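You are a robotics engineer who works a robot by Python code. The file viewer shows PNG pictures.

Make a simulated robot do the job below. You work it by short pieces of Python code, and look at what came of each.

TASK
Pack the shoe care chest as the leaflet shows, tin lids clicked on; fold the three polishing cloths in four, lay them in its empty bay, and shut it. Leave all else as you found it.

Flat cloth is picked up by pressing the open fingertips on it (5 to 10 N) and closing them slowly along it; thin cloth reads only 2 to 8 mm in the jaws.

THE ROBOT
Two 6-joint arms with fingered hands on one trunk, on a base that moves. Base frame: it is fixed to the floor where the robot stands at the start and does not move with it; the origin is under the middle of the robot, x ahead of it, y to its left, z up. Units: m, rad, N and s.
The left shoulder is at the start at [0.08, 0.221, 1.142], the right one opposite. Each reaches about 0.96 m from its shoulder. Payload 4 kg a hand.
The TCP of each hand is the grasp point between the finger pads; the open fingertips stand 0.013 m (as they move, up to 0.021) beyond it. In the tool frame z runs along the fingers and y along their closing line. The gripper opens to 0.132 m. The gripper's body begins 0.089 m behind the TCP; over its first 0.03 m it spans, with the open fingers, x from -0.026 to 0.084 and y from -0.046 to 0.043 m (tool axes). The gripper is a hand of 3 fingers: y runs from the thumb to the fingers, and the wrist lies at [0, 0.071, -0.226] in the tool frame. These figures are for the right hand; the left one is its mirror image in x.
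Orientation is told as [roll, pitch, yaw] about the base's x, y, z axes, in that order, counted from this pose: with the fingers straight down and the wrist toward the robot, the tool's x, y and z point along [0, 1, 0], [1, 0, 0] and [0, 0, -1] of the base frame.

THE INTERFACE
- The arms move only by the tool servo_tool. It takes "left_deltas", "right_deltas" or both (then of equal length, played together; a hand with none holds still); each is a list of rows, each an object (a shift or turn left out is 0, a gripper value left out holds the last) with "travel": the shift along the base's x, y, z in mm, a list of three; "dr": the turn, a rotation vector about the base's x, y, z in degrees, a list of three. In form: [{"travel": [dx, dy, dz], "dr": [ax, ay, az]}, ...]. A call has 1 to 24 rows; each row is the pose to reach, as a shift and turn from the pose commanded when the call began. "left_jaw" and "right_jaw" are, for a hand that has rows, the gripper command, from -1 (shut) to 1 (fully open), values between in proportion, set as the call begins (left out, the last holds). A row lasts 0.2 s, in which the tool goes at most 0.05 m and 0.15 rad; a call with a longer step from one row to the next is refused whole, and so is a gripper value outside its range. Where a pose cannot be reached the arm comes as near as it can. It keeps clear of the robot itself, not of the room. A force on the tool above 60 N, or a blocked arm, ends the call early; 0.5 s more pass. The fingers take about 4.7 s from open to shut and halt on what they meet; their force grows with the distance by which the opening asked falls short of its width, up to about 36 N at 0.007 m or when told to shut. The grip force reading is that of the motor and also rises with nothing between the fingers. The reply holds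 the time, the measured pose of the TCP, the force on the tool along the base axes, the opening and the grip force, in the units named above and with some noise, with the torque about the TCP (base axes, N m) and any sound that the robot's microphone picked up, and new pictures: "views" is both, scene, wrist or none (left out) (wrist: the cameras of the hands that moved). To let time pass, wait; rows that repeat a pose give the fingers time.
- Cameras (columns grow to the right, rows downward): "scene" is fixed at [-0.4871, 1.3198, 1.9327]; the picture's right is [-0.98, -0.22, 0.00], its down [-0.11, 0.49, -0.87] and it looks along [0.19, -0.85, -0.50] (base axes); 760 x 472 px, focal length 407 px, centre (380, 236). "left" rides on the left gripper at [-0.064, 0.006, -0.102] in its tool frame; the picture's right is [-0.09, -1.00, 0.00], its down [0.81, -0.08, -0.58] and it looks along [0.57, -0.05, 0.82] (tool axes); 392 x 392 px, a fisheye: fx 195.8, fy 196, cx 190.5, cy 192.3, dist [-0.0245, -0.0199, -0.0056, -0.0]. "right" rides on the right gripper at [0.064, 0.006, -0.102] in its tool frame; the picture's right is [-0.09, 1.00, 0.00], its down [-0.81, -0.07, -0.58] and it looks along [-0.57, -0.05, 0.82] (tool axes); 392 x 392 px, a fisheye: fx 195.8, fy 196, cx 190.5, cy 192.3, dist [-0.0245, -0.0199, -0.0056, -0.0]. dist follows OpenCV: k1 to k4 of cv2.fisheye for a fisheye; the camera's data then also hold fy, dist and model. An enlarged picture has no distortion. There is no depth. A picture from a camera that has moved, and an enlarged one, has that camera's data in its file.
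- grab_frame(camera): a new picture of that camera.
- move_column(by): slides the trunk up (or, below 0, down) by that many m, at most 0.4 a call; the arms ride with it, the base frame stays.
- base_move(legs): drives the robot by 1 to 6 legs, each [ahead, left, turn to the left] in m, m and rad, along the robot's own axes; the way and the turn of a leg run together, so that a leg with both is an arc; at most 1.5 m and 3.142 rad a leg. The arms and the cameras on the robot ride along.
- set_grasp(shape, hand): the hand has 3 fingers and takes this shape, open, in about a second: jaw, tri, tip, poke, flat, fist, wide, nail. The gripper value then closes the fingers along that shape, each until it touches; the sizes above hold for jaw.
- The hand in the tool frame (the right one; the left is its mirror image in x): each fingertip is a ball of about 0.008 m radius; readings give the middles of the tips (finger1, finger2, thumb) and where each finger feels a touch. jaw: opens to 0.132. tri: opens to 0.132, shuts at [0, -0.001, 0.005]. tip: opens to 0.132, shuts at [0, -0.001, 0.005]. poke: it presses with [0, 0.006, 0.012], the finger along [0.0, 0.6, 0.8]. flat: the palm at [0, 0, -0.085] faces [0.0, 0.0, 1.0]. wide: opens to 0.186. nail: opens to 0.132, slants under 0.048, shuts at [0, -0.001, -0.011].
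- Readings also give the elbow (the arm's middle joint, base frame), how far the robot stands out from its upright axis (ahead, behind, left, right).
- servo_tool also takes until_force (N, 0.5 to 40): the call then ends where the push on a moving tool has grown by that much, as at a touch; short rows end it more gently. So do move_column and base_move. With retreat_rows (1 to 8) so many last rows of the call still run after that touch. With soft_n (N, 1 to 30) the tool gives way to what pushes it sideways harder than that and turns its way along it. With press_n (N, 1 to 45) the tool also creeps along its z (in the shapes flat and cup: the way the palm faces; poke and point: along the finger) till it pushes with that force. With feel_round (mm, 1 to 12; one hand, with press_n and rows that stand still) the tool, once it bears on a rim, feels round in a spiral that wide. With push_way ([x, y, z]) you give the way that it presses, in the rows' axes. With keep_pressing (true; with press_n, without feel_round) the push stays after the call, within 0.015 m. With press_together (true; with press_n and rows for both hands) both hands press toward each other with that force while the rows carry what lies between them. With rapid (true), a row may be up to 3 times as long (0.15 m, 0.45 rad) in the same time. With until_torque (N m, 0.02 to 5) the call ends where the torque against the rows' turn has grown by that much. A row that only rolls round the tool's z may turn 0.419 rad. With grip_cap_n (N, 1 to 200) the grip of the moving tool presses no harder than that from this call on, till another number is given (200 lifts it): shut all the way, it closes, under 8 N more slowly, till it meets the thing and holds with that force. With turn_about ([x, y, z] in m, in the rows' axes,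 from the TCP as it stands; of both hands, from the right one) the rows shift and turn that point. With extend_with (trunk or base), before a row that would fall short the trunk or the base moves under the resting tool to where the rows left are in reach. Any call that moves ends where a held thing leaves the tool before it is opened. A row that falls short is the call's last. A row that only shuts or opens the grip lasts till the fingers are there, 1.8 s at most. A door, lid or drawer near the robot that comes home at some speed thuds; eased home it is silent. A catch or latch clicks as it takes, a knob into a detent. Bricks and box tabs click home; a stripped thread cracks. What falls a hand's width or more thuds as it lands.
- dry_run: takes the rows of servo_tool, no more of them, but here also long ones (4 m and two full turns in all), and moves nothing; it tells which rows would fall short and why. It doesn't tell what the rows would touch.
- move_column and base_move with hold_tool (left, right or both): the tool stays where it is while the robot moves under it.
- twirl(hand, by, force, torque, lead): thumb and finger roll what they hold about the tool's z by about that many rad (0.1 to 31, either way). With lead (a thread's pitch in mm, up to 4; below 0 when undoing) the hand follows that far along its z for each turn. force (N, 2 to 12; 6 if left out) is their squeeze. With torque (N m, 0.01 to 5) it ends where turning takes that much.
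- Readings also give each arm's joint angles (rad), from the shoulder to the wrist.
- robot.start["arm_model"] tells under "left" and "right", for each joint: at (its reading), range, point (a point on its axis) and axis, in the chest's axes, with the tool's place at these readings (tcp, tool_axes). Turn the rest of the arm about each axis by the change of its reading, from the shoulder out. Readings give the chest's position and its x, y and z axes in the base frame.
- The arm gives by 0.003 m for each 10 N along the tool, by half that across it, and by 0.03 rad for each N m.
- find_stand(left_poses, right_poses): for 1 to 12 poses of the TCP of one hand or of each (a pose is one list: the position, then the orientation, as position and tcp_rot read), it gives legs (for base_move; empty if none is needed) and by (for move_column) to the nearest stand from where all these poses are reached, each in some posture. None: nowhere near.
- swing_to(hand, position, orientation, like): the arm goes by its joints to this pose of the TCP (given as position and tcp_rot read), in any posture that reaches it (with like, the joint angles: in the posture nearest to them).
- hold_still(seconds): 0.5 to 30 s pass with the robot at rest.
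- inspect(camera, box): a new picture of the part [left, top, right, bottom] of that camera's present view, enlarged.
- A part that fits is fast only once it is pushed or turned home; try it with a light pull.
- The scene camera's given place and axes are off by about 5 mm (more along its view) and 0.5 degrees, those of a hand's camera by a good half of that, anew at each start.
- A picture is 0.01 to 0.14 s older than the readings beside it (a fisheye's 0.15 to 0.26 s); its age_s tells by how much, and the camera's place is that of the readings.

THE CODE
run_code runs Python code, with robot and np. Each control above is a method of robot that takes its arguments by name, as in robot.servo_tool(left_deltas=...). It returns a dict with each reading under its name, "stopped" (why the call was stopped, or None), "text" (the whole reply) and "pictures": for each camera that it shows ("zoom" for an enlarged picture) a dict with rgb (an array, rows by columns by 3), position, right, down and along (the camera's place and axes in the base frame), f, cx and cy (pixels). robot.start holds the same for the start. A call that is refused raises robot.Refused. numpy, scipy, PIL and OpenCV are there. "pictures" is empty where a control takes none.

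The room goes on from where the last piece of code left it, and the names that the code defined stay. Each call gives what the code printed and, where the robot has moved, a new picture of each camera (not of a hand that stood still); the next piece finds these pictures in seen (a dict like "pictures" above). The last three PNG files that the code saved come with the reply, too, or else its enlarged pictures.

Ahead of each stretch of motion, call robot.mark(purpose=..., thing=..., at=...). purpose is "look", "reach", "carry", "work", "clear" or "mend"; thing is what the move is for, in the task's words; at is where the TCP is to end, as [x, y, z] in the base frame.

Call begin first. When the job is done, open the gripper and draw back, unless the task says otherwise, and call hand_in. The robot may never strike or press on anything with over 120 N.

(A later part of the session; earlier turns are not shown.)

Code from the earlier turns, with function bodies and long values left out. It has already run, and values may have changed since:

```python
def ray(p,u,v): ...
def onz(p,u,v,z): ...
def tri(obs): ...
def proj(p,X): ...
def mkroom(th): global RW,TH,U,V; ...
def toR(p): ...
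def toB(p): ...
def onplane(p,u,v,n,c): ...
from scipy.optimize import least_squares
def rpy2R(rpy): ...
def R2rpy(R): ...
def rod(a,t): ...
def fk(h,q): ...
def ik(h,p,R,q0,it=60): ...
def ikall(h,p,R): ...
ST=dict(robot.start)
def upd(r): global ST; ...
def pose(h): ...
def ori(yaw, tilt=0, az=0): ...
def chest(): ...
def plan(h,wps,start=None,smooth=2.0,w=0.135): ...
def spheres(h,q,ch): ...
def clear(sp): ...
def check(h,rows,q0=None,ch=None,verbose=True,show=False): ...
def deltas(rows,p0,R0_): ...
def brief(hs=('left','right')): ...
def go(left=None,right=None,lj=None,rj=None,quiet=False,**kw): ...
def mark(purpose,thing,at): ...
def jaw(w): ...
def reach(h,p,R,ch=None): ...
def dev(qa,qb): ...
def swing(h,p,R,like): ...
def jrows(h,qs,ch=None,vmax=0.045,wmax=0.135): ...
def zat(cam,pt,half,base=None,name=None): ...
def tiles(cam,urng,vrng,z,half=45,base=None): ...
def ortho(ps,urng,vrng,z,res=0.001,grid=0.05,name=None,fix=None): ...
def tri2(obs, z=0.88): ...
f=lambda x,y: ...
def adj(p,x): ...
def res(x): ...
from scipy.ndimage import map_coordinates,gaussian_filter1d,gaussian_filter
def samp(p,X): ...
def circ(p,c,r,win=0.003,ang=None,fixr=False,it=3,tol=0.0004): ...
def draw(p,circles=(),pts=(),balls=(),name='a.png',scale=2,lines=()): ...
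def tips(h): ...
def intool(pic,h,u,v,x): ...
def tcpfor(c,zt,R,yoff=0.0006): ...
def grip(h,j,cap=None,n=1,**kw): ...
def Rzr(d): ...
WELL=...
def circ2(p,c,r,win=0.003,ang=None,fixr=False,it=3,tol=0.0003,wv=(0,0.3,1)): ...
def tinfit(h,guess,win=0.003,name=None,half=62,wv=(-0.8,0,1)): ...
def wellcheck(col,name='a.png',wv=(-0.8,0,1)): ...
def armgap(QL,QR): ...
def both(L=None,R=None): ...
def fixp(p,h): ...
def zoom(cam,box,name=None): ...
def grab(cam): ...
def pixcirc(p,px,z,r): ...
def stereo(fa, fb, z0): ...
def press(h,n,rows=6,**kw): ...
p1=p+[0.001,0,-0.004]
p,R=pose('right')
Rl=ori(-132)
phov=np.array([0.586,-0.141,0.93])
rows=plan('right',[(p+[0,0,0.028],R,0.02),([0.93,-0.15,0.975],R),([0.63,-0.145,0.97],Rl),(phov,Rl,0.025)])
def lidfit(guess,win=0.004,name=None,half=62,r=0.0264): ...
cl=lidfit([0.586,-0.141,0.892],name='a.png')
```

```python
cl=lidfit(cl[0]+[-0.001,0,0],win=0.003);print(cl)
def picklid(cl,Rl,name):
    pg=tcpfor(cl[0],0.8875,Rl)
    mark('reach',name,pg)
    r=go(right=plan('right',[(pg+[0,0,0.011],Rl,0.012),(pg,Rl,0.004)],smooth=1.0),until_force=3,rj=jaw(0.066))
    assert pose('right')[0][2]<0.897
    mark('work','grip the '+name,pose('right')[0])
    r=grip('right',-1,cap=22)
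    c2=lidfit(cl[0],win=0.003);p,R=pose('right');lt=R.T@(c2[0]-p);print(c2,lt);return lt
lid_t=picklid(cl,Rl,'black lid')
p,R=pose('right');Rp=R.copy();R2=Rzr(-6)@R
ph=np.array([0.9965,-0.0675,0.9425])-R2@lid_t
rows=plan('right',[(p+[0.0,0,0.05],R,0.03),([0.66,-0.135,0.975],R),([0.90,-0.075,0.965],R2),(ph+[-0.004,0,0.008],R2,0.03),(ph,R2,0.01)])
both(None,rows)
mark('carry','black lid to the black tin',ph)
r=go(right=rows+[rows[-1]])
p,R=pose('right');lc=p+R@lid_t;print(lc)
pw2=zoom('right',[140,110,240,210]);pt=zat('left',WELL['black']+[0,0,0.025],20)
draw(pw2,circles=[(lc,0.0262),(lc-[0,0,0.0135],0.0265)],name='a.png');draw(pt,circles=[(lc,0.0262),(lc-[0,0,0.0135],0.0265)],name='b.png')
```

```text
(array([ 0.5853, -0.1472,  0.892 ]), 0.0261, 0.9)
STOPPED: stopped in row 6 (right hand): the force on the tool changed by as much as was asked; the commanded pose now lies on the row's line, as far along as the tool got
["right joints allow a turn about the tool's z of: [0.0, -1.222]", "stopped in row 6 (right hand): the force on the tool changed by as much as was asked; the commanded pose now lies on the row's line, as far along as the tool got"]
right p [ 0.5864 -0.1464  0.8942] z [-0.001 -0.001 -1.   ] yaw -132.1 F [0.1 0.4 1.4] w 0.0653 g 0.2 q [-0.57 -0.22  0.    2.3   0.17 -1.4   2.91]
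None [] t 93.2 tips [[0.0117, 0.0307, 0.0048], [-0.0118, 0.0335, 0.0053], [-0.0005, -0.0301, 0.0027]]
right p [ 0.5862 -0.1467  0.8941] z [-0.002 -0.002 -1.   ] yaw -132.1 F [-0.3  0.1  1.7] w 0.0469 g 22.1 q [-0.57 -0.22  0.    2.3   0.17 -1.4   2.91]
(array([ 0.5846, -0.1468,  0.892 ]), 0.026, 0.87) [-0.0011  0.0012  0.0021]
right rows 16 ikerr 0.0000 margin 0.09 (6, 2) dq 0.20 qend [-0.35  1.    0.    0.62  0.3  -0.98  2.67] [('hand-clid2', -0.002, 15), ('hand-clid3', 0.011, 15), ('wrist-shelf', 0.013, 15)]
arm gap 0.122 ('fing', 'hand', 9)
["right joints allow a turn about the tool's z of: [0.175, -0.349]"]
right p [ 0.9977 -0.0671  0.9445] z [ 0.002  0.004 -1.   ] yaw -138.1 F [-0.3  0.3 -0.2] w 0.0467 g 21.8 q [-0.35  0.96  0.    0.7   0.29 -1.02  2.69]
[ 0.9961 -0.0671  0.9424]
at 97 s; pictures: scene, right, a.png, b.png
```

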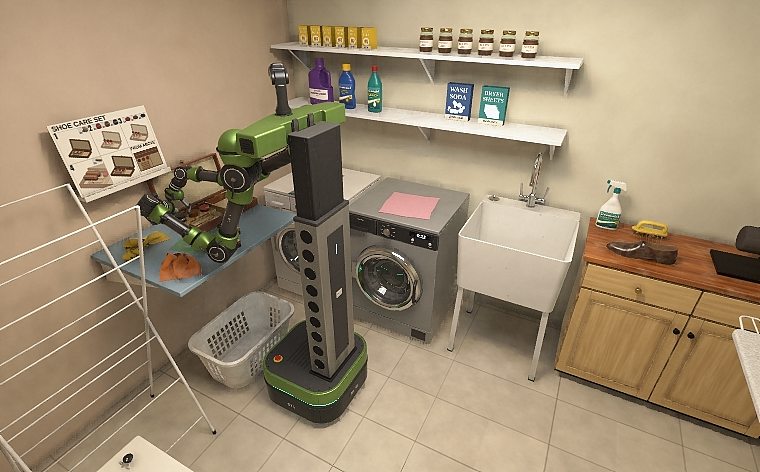

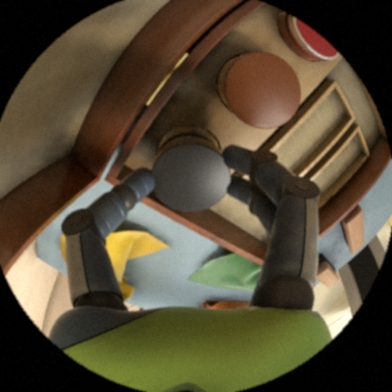

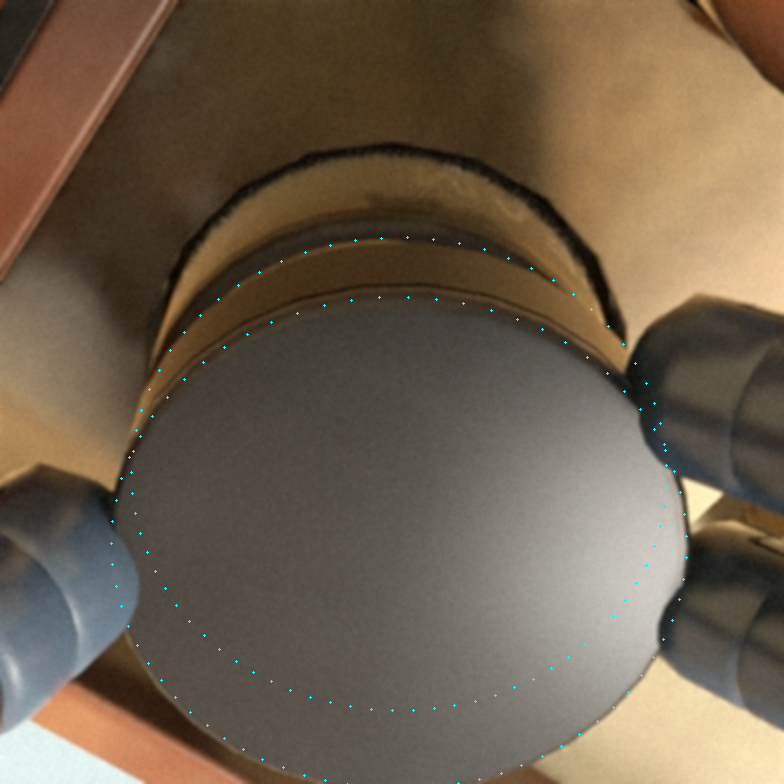

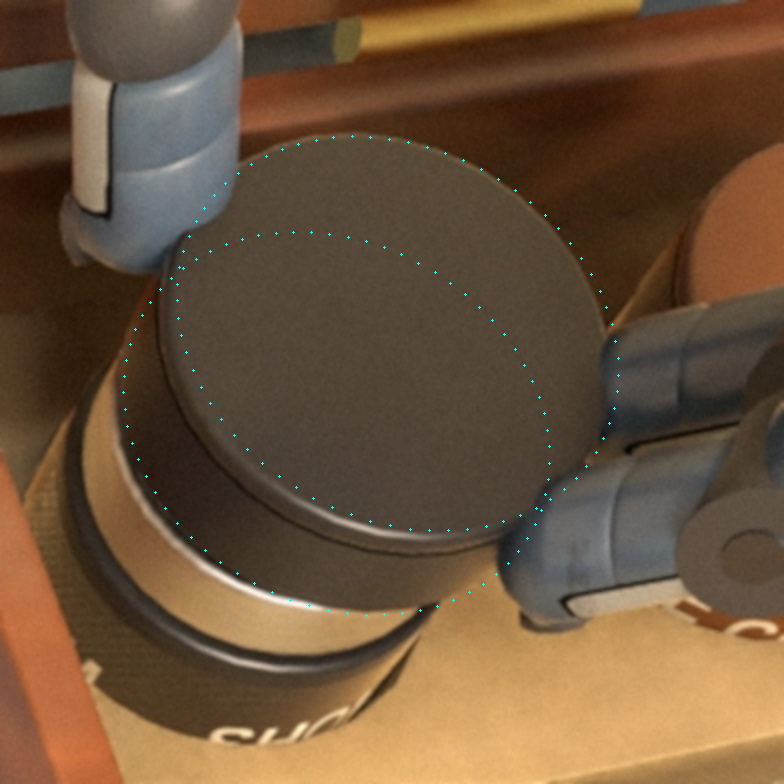

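```python
wl=pixcirc(pw2,[(152,345),(168,275),(235,193),(310,152),(388,143),(470,153),(545,197),(600,260),(627,325)],0.906,0.0266)
ld=pixcirc(pw2,[(170,352),(232,290),(310,250),(397,238),(490,251),(560,287),(615,337)],0.929,0.0265)
nk=pixcirc(pt,[(84,470),(100,540),(150,600),(220,643),(295,654),(365,637)],0.916,0.024)
ldL=pixcirc(pt,[(118,420),(140,485),(190,545),(260,590),(340,610),(420,608)],0.929,0.0265)
print(wl,ld,nk,ldL)
d=0.5*((wl-ld)*0.75+(nk-ldL));d[2]=0;print(d);d=np.clip(d,-0.002,0.002)
def lidon(d,R,name):
    p,_=pose('right');p1=p+d+[0,0,-0.001];p2=p1+[0,0,-0.014]
    mark('work','press the %s on its tin'%name,p2)
    r=go(right=plan('right',[(p1,R,0.003),(p2,R,0.003)],smooth=1.0),until_force=6,grip_cap_n=32,rj=-1)
    return pose('right')[0][2]
z=lidon(d,R2,'black lid')
if z<0.9385: r=press('right',32,rows=6)
zoom('right',[140,110,240,210],'a.png');zat('left',WELL['black']+[0,0,0.02],20,name='b.png');
```

```text
[ 0.9982 -0.068   0.906 ] [ 0.9961 -0.067   0.929 ] [ 0.9985 -0.0653  0.916 ] [ 0.9965 -0.0659  0.929 ]
[ 0.0018 -0.0001  0.    ]
STOPPED: stopped in row 7 (right hand): the force on the tool changed by as much as was asked; the commanded pose now lies on the row's line, as far along as the tool got
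["right joints allow a turn about the tool's z of: [0.175, -0.349]", "stopped in row 7 (right hand): the force on the tool changed by as much as was asked; the commanded pose now lies on the row's line, as far along as the tool got"]
right p [ 1.0007 -0.0672  0.9376] z [-0.002 -0.005 -1.   ] yaw -138.2 F [-0.3 -0.1 -0.6] w 0.0461 g 30.8 q [-0.35  0.99  0.    0.63  0.29 -0.98  2.68]
None ['heard: snap'] t 100.9 [-2.98, 0.44, 14.51]
right p [ 1.0021 -0.0665  0.9271] z [ 0.002 -0.005 -1.   ] yaw -138.2 F [-5.  -0.7 25.5] w 0.0475 g 31.9 q [-0.35  1.03  0.    0.5   0.3  -0.9   2.65]
at 101 s; pictures: scene, right, a.png, b.png
```

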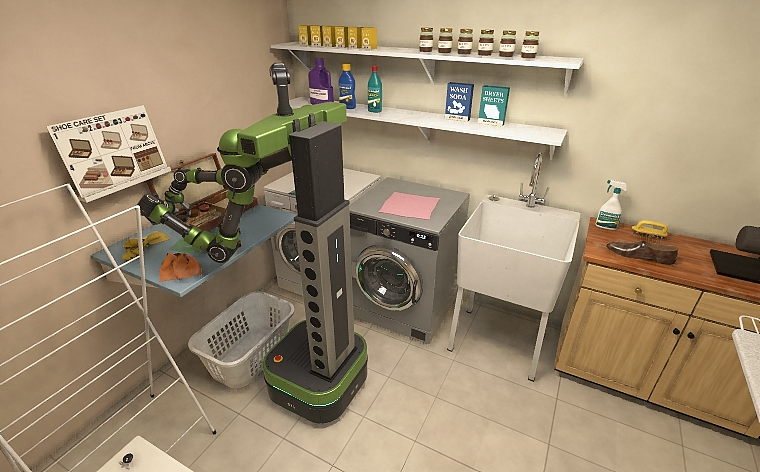

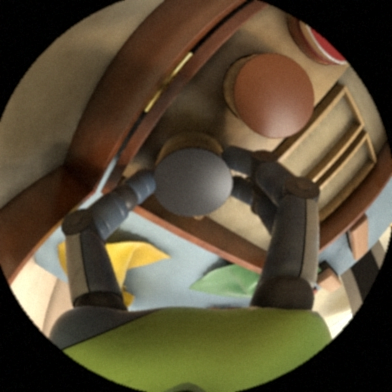

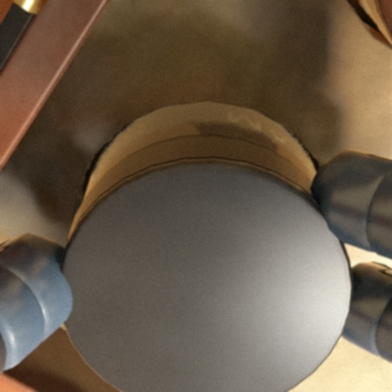

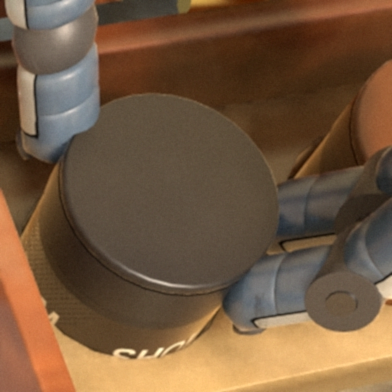

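```python
p,R=pose('right');p1=p+[-0.0005,0,0.023]
mark('work','light pull on the black lid',p+[0,0,0.005])
r=go(right=plan('right',[(p1,R,0.006)],smooth=1.0)+[(p1,R)])
zat('left',WELL['black']+[0,0,0.02],20,name='b.png');
```

```text
["right joints allow a turn about the tool's z of: [0.175, -0.349]"]
right p [ 0.9999 -0.068   0.9343] z [ 0.    -0.005 -1.   ] yaw -138.2 F [ 1.5  0.6 -2.6] w 0.0474 g 31.7 q [-0.35  0.98  0.    0.64  0.29 -0.98  2.68]
at 102 s; pictures: scene, right, b.png
```

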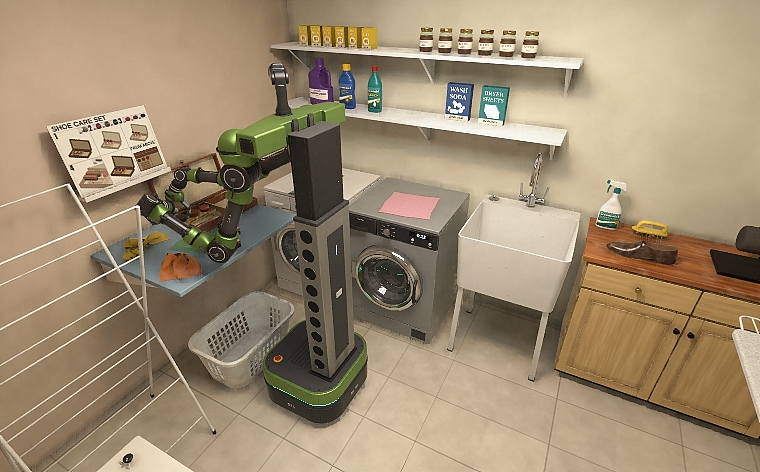

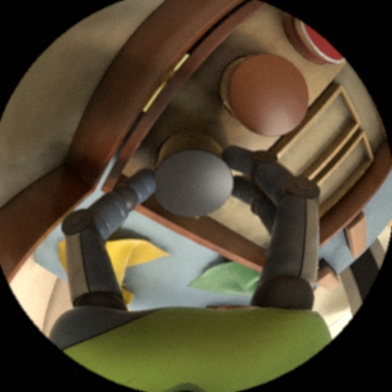

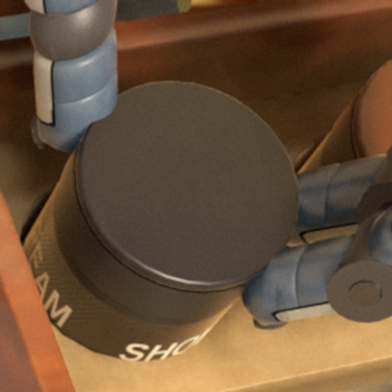

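```python
p,R=pose('right');p1=p+[0.0005,0,-0.0055]
mark('clear','black tin with its lid',p1)
r=go(right=plan('right',[(p1,R,0.004)],smooth=1.0))
r=grip('right',jaw(0.059))
p,R=pose('right')
Rr=plan('right',[(p+[-0.002,0,0.024],R,0.015),([0.93,-0.11,0.97],ori(-135,6,0)),([0.80,-0.38,1.03],ori(-75,42,20))])
Rl=ori(143);phov=np.array([0.576,0.034,0.93])
Lr=plan('left',[([0.62,0.06,0.99],ori(135,6,0)),(phov,Rl,0.025)])
both(Lr,Rr)
mark('reach','red lid',phov)
r=go(left=Lr,right=Rr+[Rr[-1]],lj=jaw(0.065))
def lidfit(guess,win=0.004,name=None,half=62,r=0.0262,h='right'):
    pl=zat(h,guess,half);x=pose(h)[1][:,0]*(1 if h=='right' else -1);az=np.degrees(np.arctan2(x[1],x[0]))
    c=circ(pl,guess,r,win=win,ang=np.arange(az+65,az+296,3))
    if name:draw(pl,circles=[c[:2],(c[0]-[0,0,0.012],c[1])],balls=tips(h),name=name)
    return c[:3]
cl=lidfit([0.576,0.034,0.8925],win=0.006,h='left');cl=lidfit(cl[0],win=0.003,h='left',name='a.png');print(cl)
zat('right',WELL['brown']+[0,0,0.02],35,name='b.png');
```

```text
["right joints allow a turn about the tool's z of: [0.175, -0.349]"]
right p [ 1.0004 -0.0678  0.9292] z [ 0.    -0.005 -1.   ] yaw -138.2 F [2.4 0.3 0.8] w 0.0474 g 32.2 q [-0.35  0.99  0.    0.61  0.29 -0.96  2.67]
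None [] t 104.7 tips [[0.0117, 0.0372, 0.0061], [-0.0116, 0.0386, 0.0052], [0.0003, -0.0386, 0.0043]]
right p [ 0.9998 -0.0676  0.9287] z [-0.002 -0.005 -1.   ] yaw -138.2 F [0.1 0.2 0.1] w 0.0582 g 0.1 q [-0.35  0.99  0.    0.61  0.3  -0.96  2.67]
left rows 15 ikerr 0.0000 margin 0.02 (3, 10) dq 0.15 qend [-0.1  -0.35  0.    2.52  0.34 -1.54  2.69] [('upper-table', 0.094, 0), ('fore-table', 0.12, 1), ('fore-rack2', 0.126, 0)]
right rows 15 ikerr 0.0000 margin 0.07 (5, 14) dq 0.28 qend [ 0.4   0.21  0.    2.06  1.14 -1.94  1.27] [('hand-clid2', -0.003, 0), ('hand-clid3', 0.012, 1), ('wrist-shelf', 0.013, 0)]
arm gap 0.164 ('fing', 'wrist', 0)
["left joints allow a turn about the tool's z of: [0.698, -0.175]", "right joints allow a turn about the tool's z of: [1.745, 0.0]"]
left p [0.5757 0.0326 0.9305] z [ 0.002  0.003 -1.   ] yaw 142.9 F [ 0.8  0.2 -0.7] w 0.0646 g 0.1 q [-0.1  -0.36  0.    2.52  0.34 -1.54  2.69]
right p [ 0.8006 -0.3808  1.03  ] z [ 0.627  0.234 -0.743] yaw -73.6 F [-2.9 -0.9 -0.6] w 0.0589 g 0.1 q [ 0.39  0.21  0.    2.06  1.14 -1.94  1.28]
(array([0.5762, 0.0346, 0.8925]), 0.0262, 1.0)
at 109 s; pictures: scene, right, left, a.png, b.png
```

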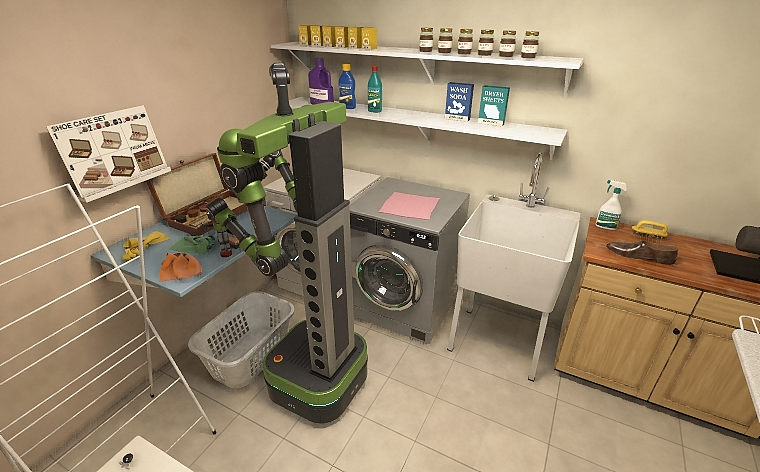

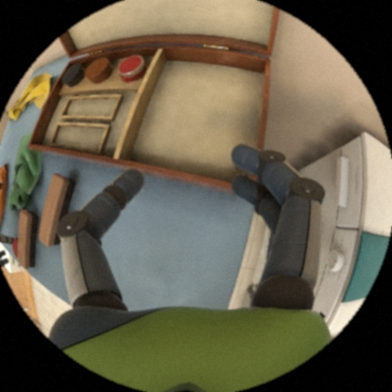

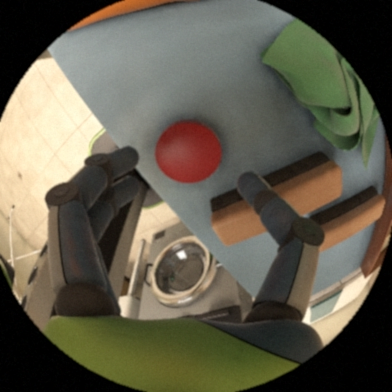

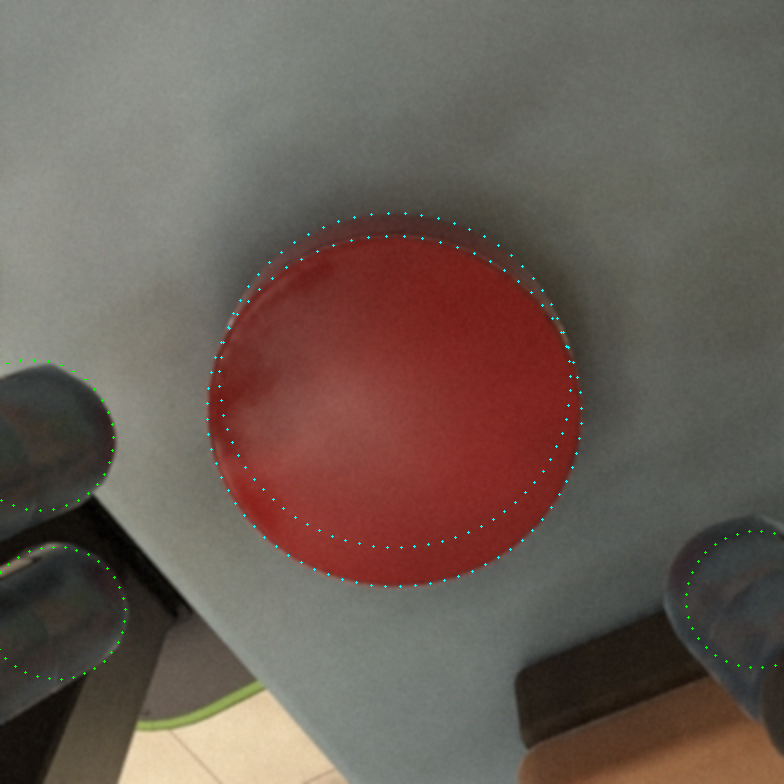

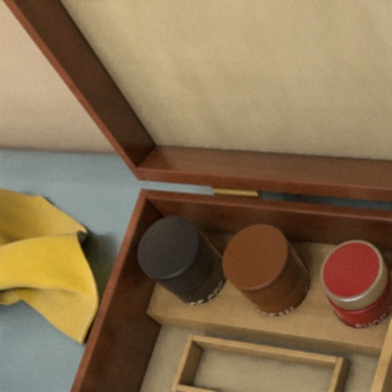

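```python
pg=tcpfor(cl[0],0.8865,Rl)
mark('reach','red lid',pg)
r=go(left=plan('left',[(pg+[0,0,0.011],Rl,0.012),(pg,Rl,0.004)],smooth=1.0),until_force=3)
assert pose('left')[0][2]<0.897
mark('work','grip the red lid',pose('left')[0])
r=grip('left',-1,cap=22)
c2=lidfit(cl[0],win=0.003,h='left');p,R=pose('left');lid_t=R.T@(c2[0]-p);print(c2,lid_t)
R2=Rzr(140-143)@R
ph=np.array([0.9935,-0.2192,0.9415])-R2@lid_t
rows=plan('left',[(p+[0.003,0,0.05],R,0.025),([0.66,0.0,0.98],R),([0.91,-0.19,0.965],R2),(ph+[-0.004,0,0.008],R2,0.03),(ph,R2,0.01)])
q,e,mm,Q=check('left',rows);both(rows,None)
assert e<1e-3
mark('carry','red lid to the red tin',ph)
r=go(left=rows+[rows[-1]])
p,R=pose('left');lc=p+R@lid_t;print(lc)
pw2=zoom('left',[138,110,238,210]);pt=zat('right',WELL['red']+[0,0,0.025],22)
draw(pw2,circles=[(lc,0.0262),(lc-[0,0,0.0125],0.0265)],name='a.png');draw(pt,circles=[(lc,0.0262),(lc-[0,0,0.0125],0.0265)],name='b.png')
```

```text
STOPPED: stopped in row 7 (left hand): the force on the tool changed by as much as was asked; the commanded pose now lies on the row's line, as far along as the tool got
["left joints allow a turn about the tool's z of: [0.873, -0.175]", "stopped in row 7 (left hand): the force on the tool changed by as much as was asked; the commanded pose now lies on the row's line, as far along as the tool got"]
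left p [0.5763 0.0344 0.8943] z [-0.009  0.    -1.   ] yaw 142.9 F [0.9 0.1 0.6] w 0.0645 g 0.0 q [-0.08 -0.4   0.    2.44  0.35 -1.44  2.64]
None [] t 112.9 tips [[-0.0117, 0.032, 0.0051], [0.0121, 0.0302, 0.0053], [-0.0001, -0.0304, 0.0031]]
left p [0.5766 0.0342 0.8941] z [-0.007 -0.001 -1.   ] yaw 142.9 F [ 0.5  0.1 -0.8] w 0.0478 g 22.0 q [-0.08 -0.4   0.    2.44  0.35 -1.43  2.64]
(array([0.5753, 0.0351, 0.8925]), 0.026, 0.81) [0.     0.0016 0.0016]
left rows 17 ikerr 0.0000 margin 0.06 (3, 2) dq 0.24 qend [-0.4   1.09  0.    0.44  0.25 -0.87  2.75] [('hand-clid2', 0.003, 16), ('hand-clid3', 0.016, 16), ('hand-clid1', 0.029, 16)]
left rows 17 ikerr 0.0000 margin 0.06 (3, 2) dq 0.24 qend [-0.4   1.09  0.    0.44  0.25 -0.87  2.75] [('hand-clid2', 0.003, 16), ('hand-clid3', 0.016, 16), ('hand-clid1', 0.029, 16)]
arm gap 0.159 ('hand', 'fing', 11)
["left joints allow a turn about the tool's z of: [0.175, -0.175]"]
left p [ 0.9949 -0.2198  0.9426] z [ 0.  0. -1.] yaw 140.2 F [ 0.7  0.1 -0.9] w 0.0478 g 21.7 q [-0.4   1.02  0.    0.57  0.23 -0.93  2.78]
[ 0.9937 -0.2188  0.941 ]
at 118 s; pictures: scene, left, a.png, b.png
```

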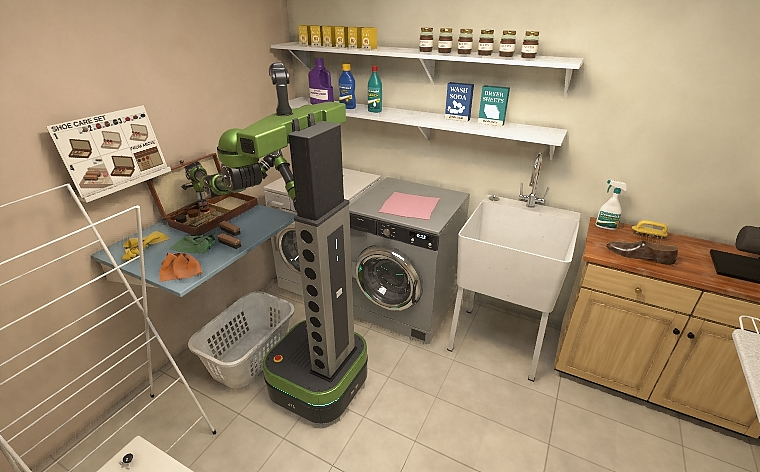

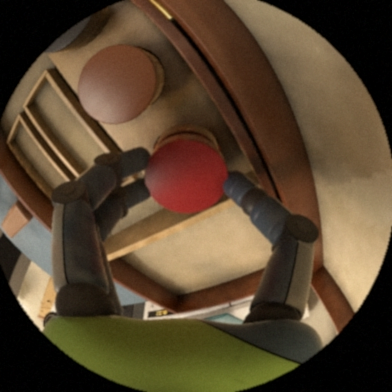

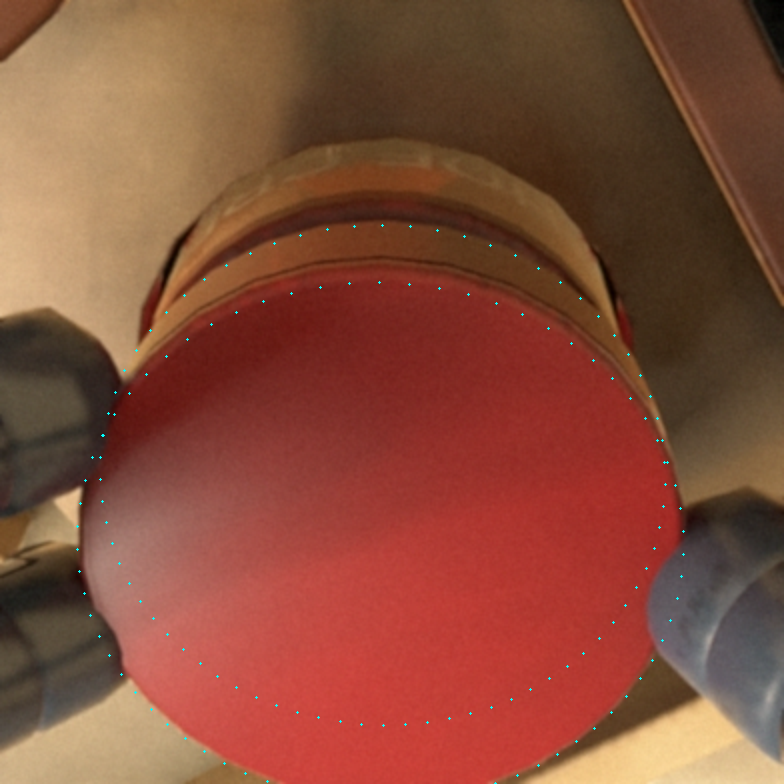

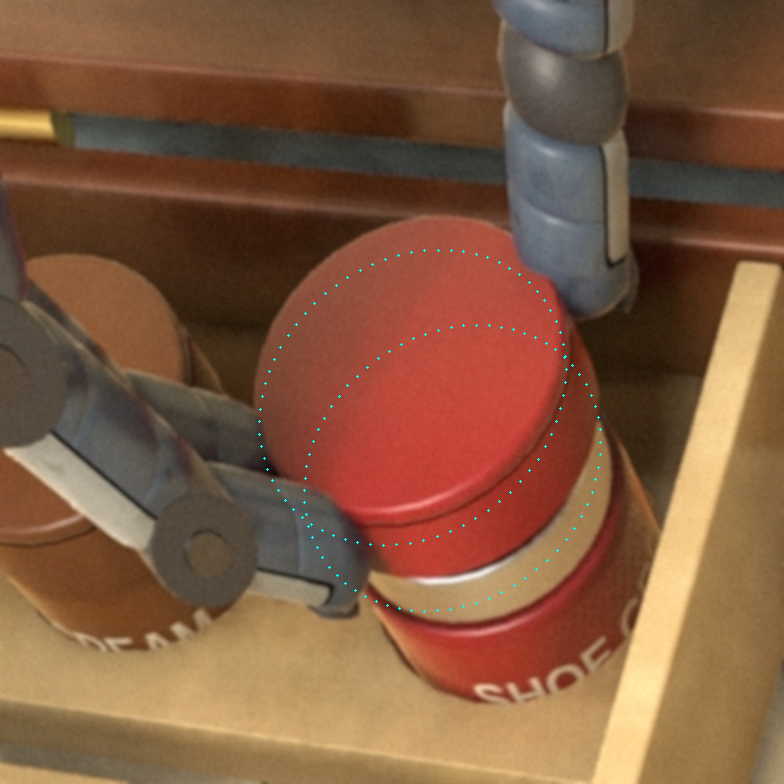

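```python
bd=pixcirc(pw2,[(172,302),(230,248),(300,209),(385,195),(470,207),(540,245),(598,300)],0.915,0.0258)
ld=pixcirc(pw2,[(150,335),(215,271),(300,234),(383,222),(470,237),(545,272),(610,330)],0.929,0.0265)
nk=pixcirc(pt,[(380,600),(420,619),(470,621),(530,602),(580,555),(608,495)],0.916,0.024)
ldL=pixcirc(pt,[(375,572),(430,577),(490,562),(545,525),(585,470),(599,415)],0.929,0.0265)
print(bd,ld,nk,ldL)
tp=circ(pt,lc+[0.004,0,0],0.0262,win=0.003,ang=np.arange(-20,110,3),fixr=True);print(tp[:3])
pr_=zoom('left',[70,35,170,135]);print(circ(pr_,[0.995,-0.143,0.930],0.0262,win=0.003,ang=np.arange(150,350,3))[:3])
```

```text
[ 0.9933 -0.2197  0.915 ] [ 0.9938 -0.2186  0.929 ] [ 0.9995 -0.215   0.916 ] [ 0.9991 -0.2169  0.929 ]
(array([ 0.9998, -0.2167,  0.941 ]), 0.0262, 0.82)
(array([ 0.9962, -0.1421,  0.93  ]), 0.0285, 0.6)
at 118 s; pictures: 416_zoom.png
```

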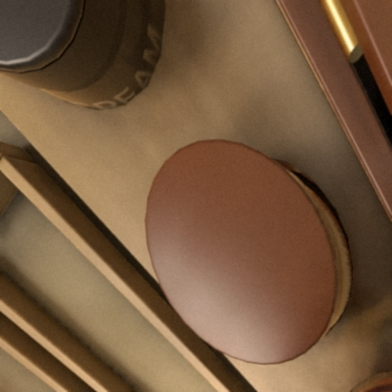

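```python
p,_=pose('left');p2=p+[0,0,-0.014]
mark('work','press the red lid on its tin',p2)
r=go(left=plan('left',[(p2,R2,0.003)],smooth=1.0),until_force=6,grip_cap_n=32,lj=-1)
z=pose('left')[0][2]
if z<0.938: r=press('left',32,rows=6)
zoom('left',[138,110,238,210],'a.png');zat('right',WELL['red']+[0,0,0.02],22,name='b.png');
```

```text
STOPPED: stopped in row 6 (left hand): the force on the tool changed by as much as was asked; the commanded pose now lies on the row's line, as far along as the tool got
["left joints allow a turn about the tool's z of: [0.175, -0.175]", "stopped in row 6 (left hand): the force on the tool changed by as much as was asked; the commanded pose now lies on the row's line, as far along as the tool got"]
left p [ 0.9965 -0.2203  0.9373] z [-0.01  -0.005 -1.   ] yaw 139.7 F [-0.9  0.4  1.5] w 0.0477 g 31.4 q [-0.4   1.06  0.    0.49  0.26 -0.89  2.75]
None [] t 120.8 [-1.33, 2.3, 17.53]
left p [ 0.997  -0.2212  0.931 ] z [-0.002 -0.005 -1.   ] yaw 139.8 F [-4.3  2.3 29.2] w 0.0488 g 32.2 q [-0.4   1.14  0.    0.29  0.28 -0.78  2.71]
at 121 s; pictures: scene, left, a.png, b.png
```

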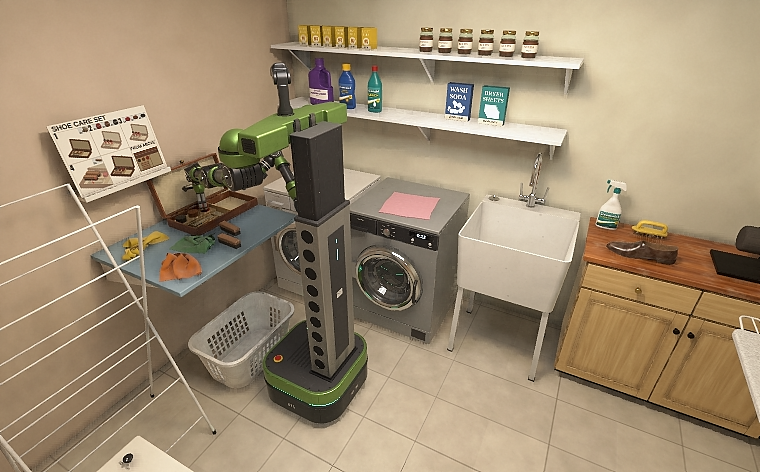

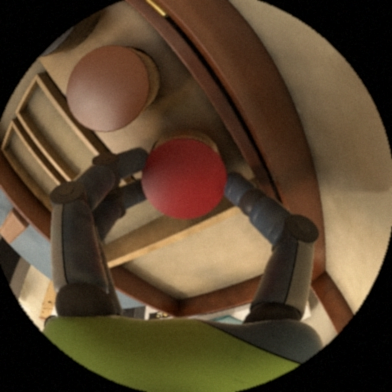

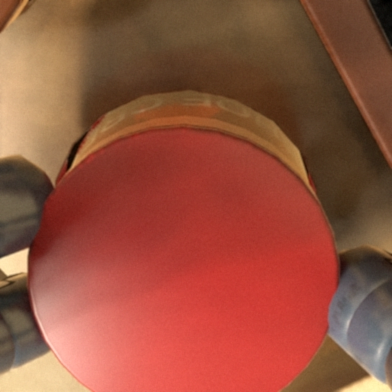

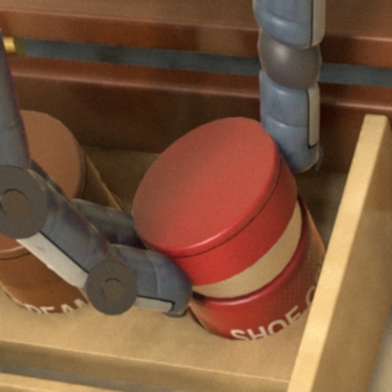

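```python
print(ST['left_touch'],ST['left_fingertips'],ST['left_moment'])
pw2=zoom('left',[133,115,243,225]);pt=zat('right',WELL['red']+[0,0,0.02],17)
draw(pw2,name='a.png');draw(pt,name='b.png')
```

```text
[[-0.0107, 0.0276, 0.0033], [0.0093, 0.0265, 0.0041], [-0.0016, -0.024, 0.0018]] [[-0.0117, 0.0331, 0.0046], [0.0123, 0.0327, 0.005], [0.0003, -0.029, 0.0014]] [0.19, 0.12, -0.05]
at 121 s; pictures: a.png, b.png
```

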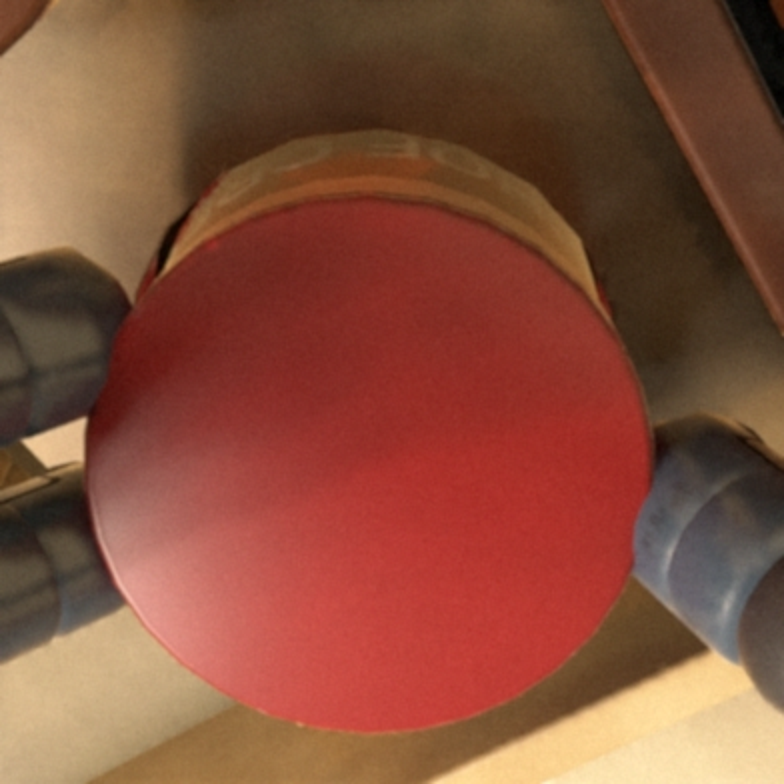

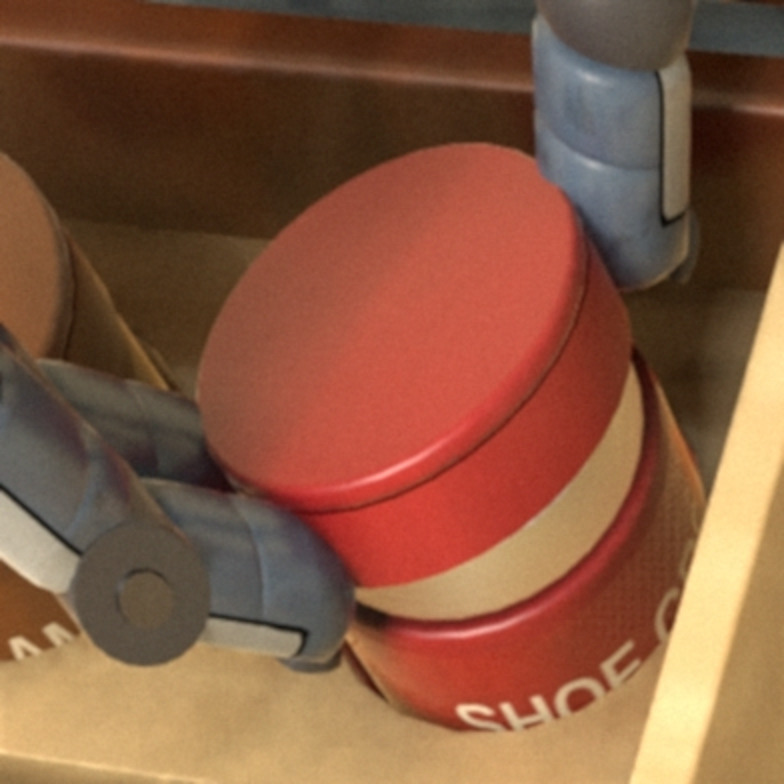

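```python
def circ3(p,px,c0,r,n0=(0,0)):
    o=toR(p['position']);D=np.array([toR(ray(p,u,v)[1]) for u,v in px])
    def f(x):
        n=np.array([x[3],x[4],1]);n/=np.linalg.norm(n);t=((x[:3]-o)@n)/(D@n);return np.linalg.norm(o+D*t[:,None]-x[:3],axis=1)-r
    so=least_squares(f,np.r_[c0,n0],loss='cauchy',f_scale=0.0003);n=np.array([so.x[3],so.x[4],1]);return so.x[:3],n/np.linalg.norm(n),np.abs(so.fun).mean()
def redge(p,c,rmin=90,rmax=160):
    im=gaussian_filter(p['rgb'].astype(float),(1,1,0));s=(im[...,0]-1.0*im[...,1])/(im.sum(2)+30)-0.5*(im[...,1]-im[...,2])/(im.sum(2)+30);out=[]
    for a in np.radians(np.arange(0,360,4)):
        rr=np.arange(rmin,rmax,0.5);v=map_coordinates(s,[c[1]+rr*np.sin(a),c[0]+rr*np.cos(a)],order=1,mode='nearest');j=np.argmin(gaussian_filter1d(v,2,order=1))
        out.append((c[0]+rr[j]*np.cos(a)+0.5,c[1]+rr[j]*np.sin(a)+0.5))
    return out
c,n,e=circ3(pw2,redge(pw2,(185,232)),[0.995,-0.218,0.934],0.026,(0.1,0.1));p,R=pose('left')
print(c,n,np.degrees(np.arccos(n[2])),np.degrees(np.arctan2(n[1],n[0])),e,R.T@(c-p))
ax=np.cross(n,[0,0,1]);Rfix=rod(ax/np.linalg.norm(ax),np.arccos(n[2]))
assert 6<np.degrees(np.arccos(n[2]))<16
rows=plan('left',[(p+[-0.001,0,0.019],R,0.008),(p+[-0.003,-0.001,0.032],Rfix@R,0.005)],smooth=1.0)
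mark('mend','red lid, cocked on its tin',p+[-0.003,-0.001,0.013])
r=go(left=rows+[rows[-1]])
pw2=zoom('left',[133,115,243,225]);pt=zat('right',WELL['red']+[0,0,0.025],20)
c,n,e=circ3(pw2,redge(pw2,(185,232)),[0.995,-0.218,0.944],0.026,(0.0,0.0));p,R=pose('left')
print(c,n,np.degrees(np.arccos(n[2])),np.degrees(np.arctan2(n[1],n[0])),e,R.T@(c-p))
draw(pw2,circles=[(c,0.026),(c-[0,0,0.0125],0.0265)],name='a.png');draw(pt,name='b.png')
```

```text
[ 0.9961 -0.2174  0.9336] [0.1167 0.1699 0.9785] 11.896651671219233 55.52010262985796 0.0002088312015148668 [-0.0023  0.0031 -0.0026]
["left joints allow a turn about the tool's z of: [0.524, 0.0]"]
left p [ 0.9914 -0.2207  0.9454] z [ 0.111  0.168 -0.98 ] yaw 139.9 F [ 0.1  0.3 -1.2] w 0.0482 g 31.5 q [-0.47  0.97  0.    0.69 -0.01 -0.95  2.84]
[ 0.9907 -0.2173  0.9469] [-0.0246 -0.0061  0.9997] 1.4536406019330013 -166.08787134567467 0.0002168812292984687 [-0.0024  0.0028 -0.001 ]
at 123 s; pictures: scene, left, a.png, b.png
```

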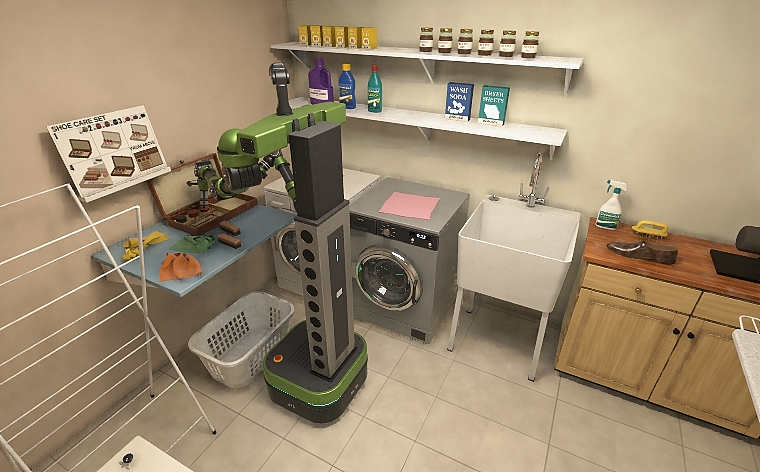

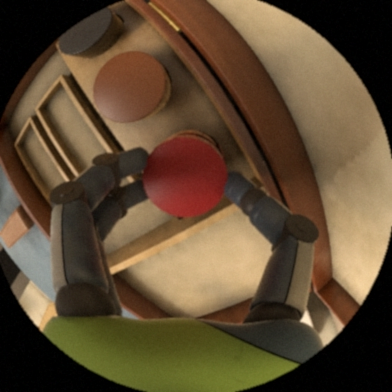

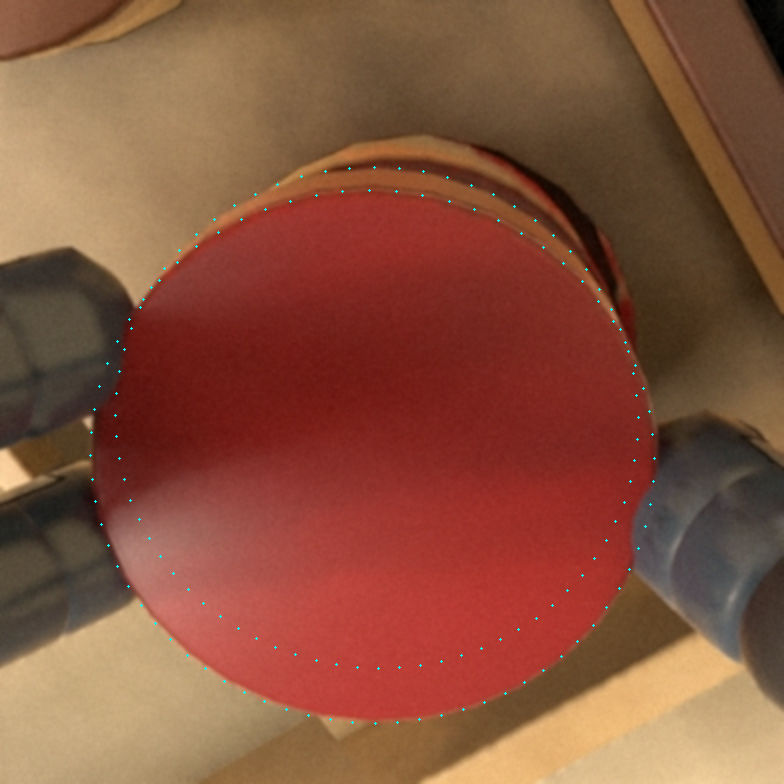

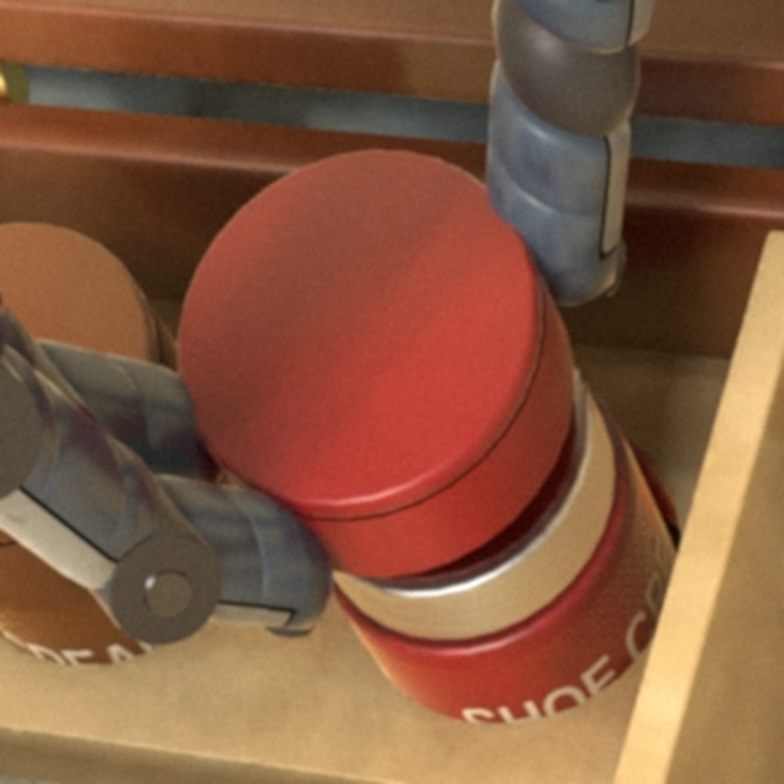

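```python
zl=c[2]-0.0125
ldR=pixcirc(pt,[(335,568),(390,578),(450,566),(510,527),(555,470),(573,400)],zl,0.0265)
nkR=pixcirc(pt,[(345,600),(390,630),(450,640),(520,620),(580,565),(612,480),(605,425)],0.916,0.024)
rimR=pixcirc(pt,[(350,578),(400,596),(460,590),(520,555),(565,500),(585,430)],0.9255,0.0238)
bdL=pixcirc(pw2,[(330,169),(400,157),(470,169),(535,203),(585,255),(612,305)],0.915,0.0258)
wL=pixcirc(pw2,[(470,146),(540,178),(605,235),(632,300)],0.9045,0.0266)
tL=pixcirc(pw2,[(290,178),(350,148),(420,136),(470,148),(530,185),(580,240)],0.9045,0.0258)
print('lid L',c,'lid R',ldR,'neck R',nkR,'rim R',rimR,'body L',bdL,tL,'well L',wL)
pz=zoom('left',[165,118,225,178]);draw(pz,circles=[(bdL,0.0258),(tL,0.0258),(wL,0.0266)],name='a.png')
```

```text
lid L [ 0.9907 -0.2173  0.9469] lid R [ 0.9947 -0.2152  0.9344] neck R [ 0.9983 -0.2139  0.916 ] rim R [ 0.9972 -0.2143  0.9255] body L [ 0.9921 -0.219   0.915 ] [ 0.9928 -0.2185  0.9045] well L [ 0.9943 -0.2207  0.9045]
at 123 s; pictures: a.png
```

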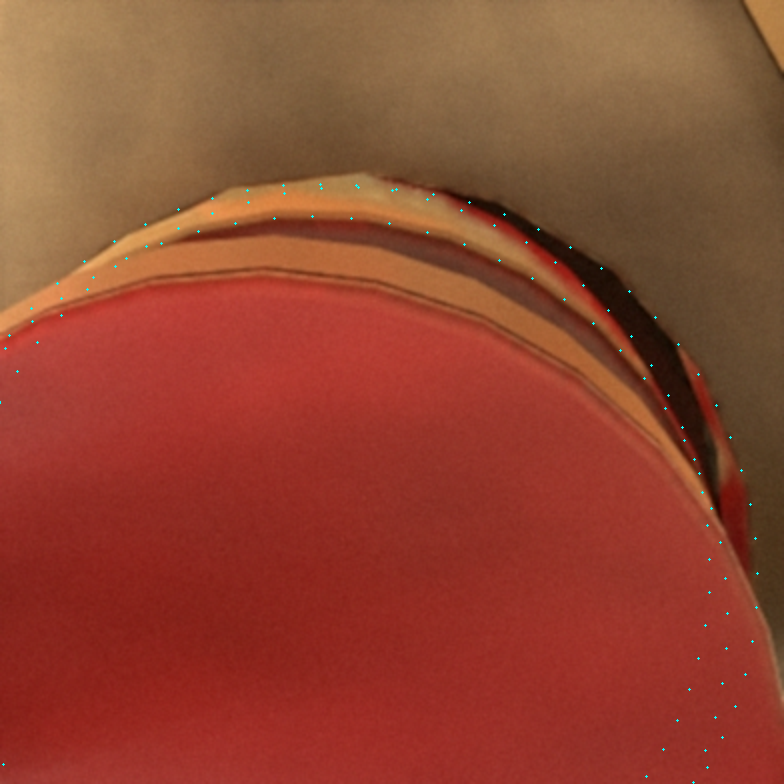

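```python
p,R=pose('left');Rn=rod(np.cross(n,[0,0,1])/np.linalg.norm(np.cross(n,[0,0,1])),0.6*np.arccos(n[2]))@R
p1=p+[0.001,-0.0014,-0.003];p2=p1+[0,0,-0.013]
mark('mend','red lid onto its tin again',p2)
r=go(left=plan('left',[(p1,Rn,0.003),(p2,Rn,0.002)],smooth=1.0),until_force=3)
pw2=zoom('left',[133,115,243,225]);pt=zat('right',WELL['red']+[0,0,0.02],18)
c,n,e=circ3(pw2,redge(pw2,(185,232)),[0.995,-0.218,0.935],0.026,(0.0,0.0));p,R=pose('left')
print(c,n,np.degrees(np.arccos(n[2])),np.degrees(np.arctan2(n[1],n[0])),e,R.T@(c-p))
draw(pw2,name='a.png');draw(pt,name='b.png')
```

```text
["left joints allow a turn about the tool's z of: [0.349, 0.0]"]
left p [ 0.9931 -0.2225  0.9298] z [ 0.093  0.164 -0.982] yaw 139.9 F [ 0.2 -0.   0.6] w 0.0482 g 31.7 q [-0.47  1.01  0.    0.56  0.   -0.88  2.84]
[ 0.9923 -0.2188  0.9314] [0.0064 0.0049 1.    ] 0.46128431802651626 37.57448032990084 0.00031626490288207365 [-0.0026  0.003  -0.001 ]
at 126 s; pictures: scene, left, a.png, b.png
```

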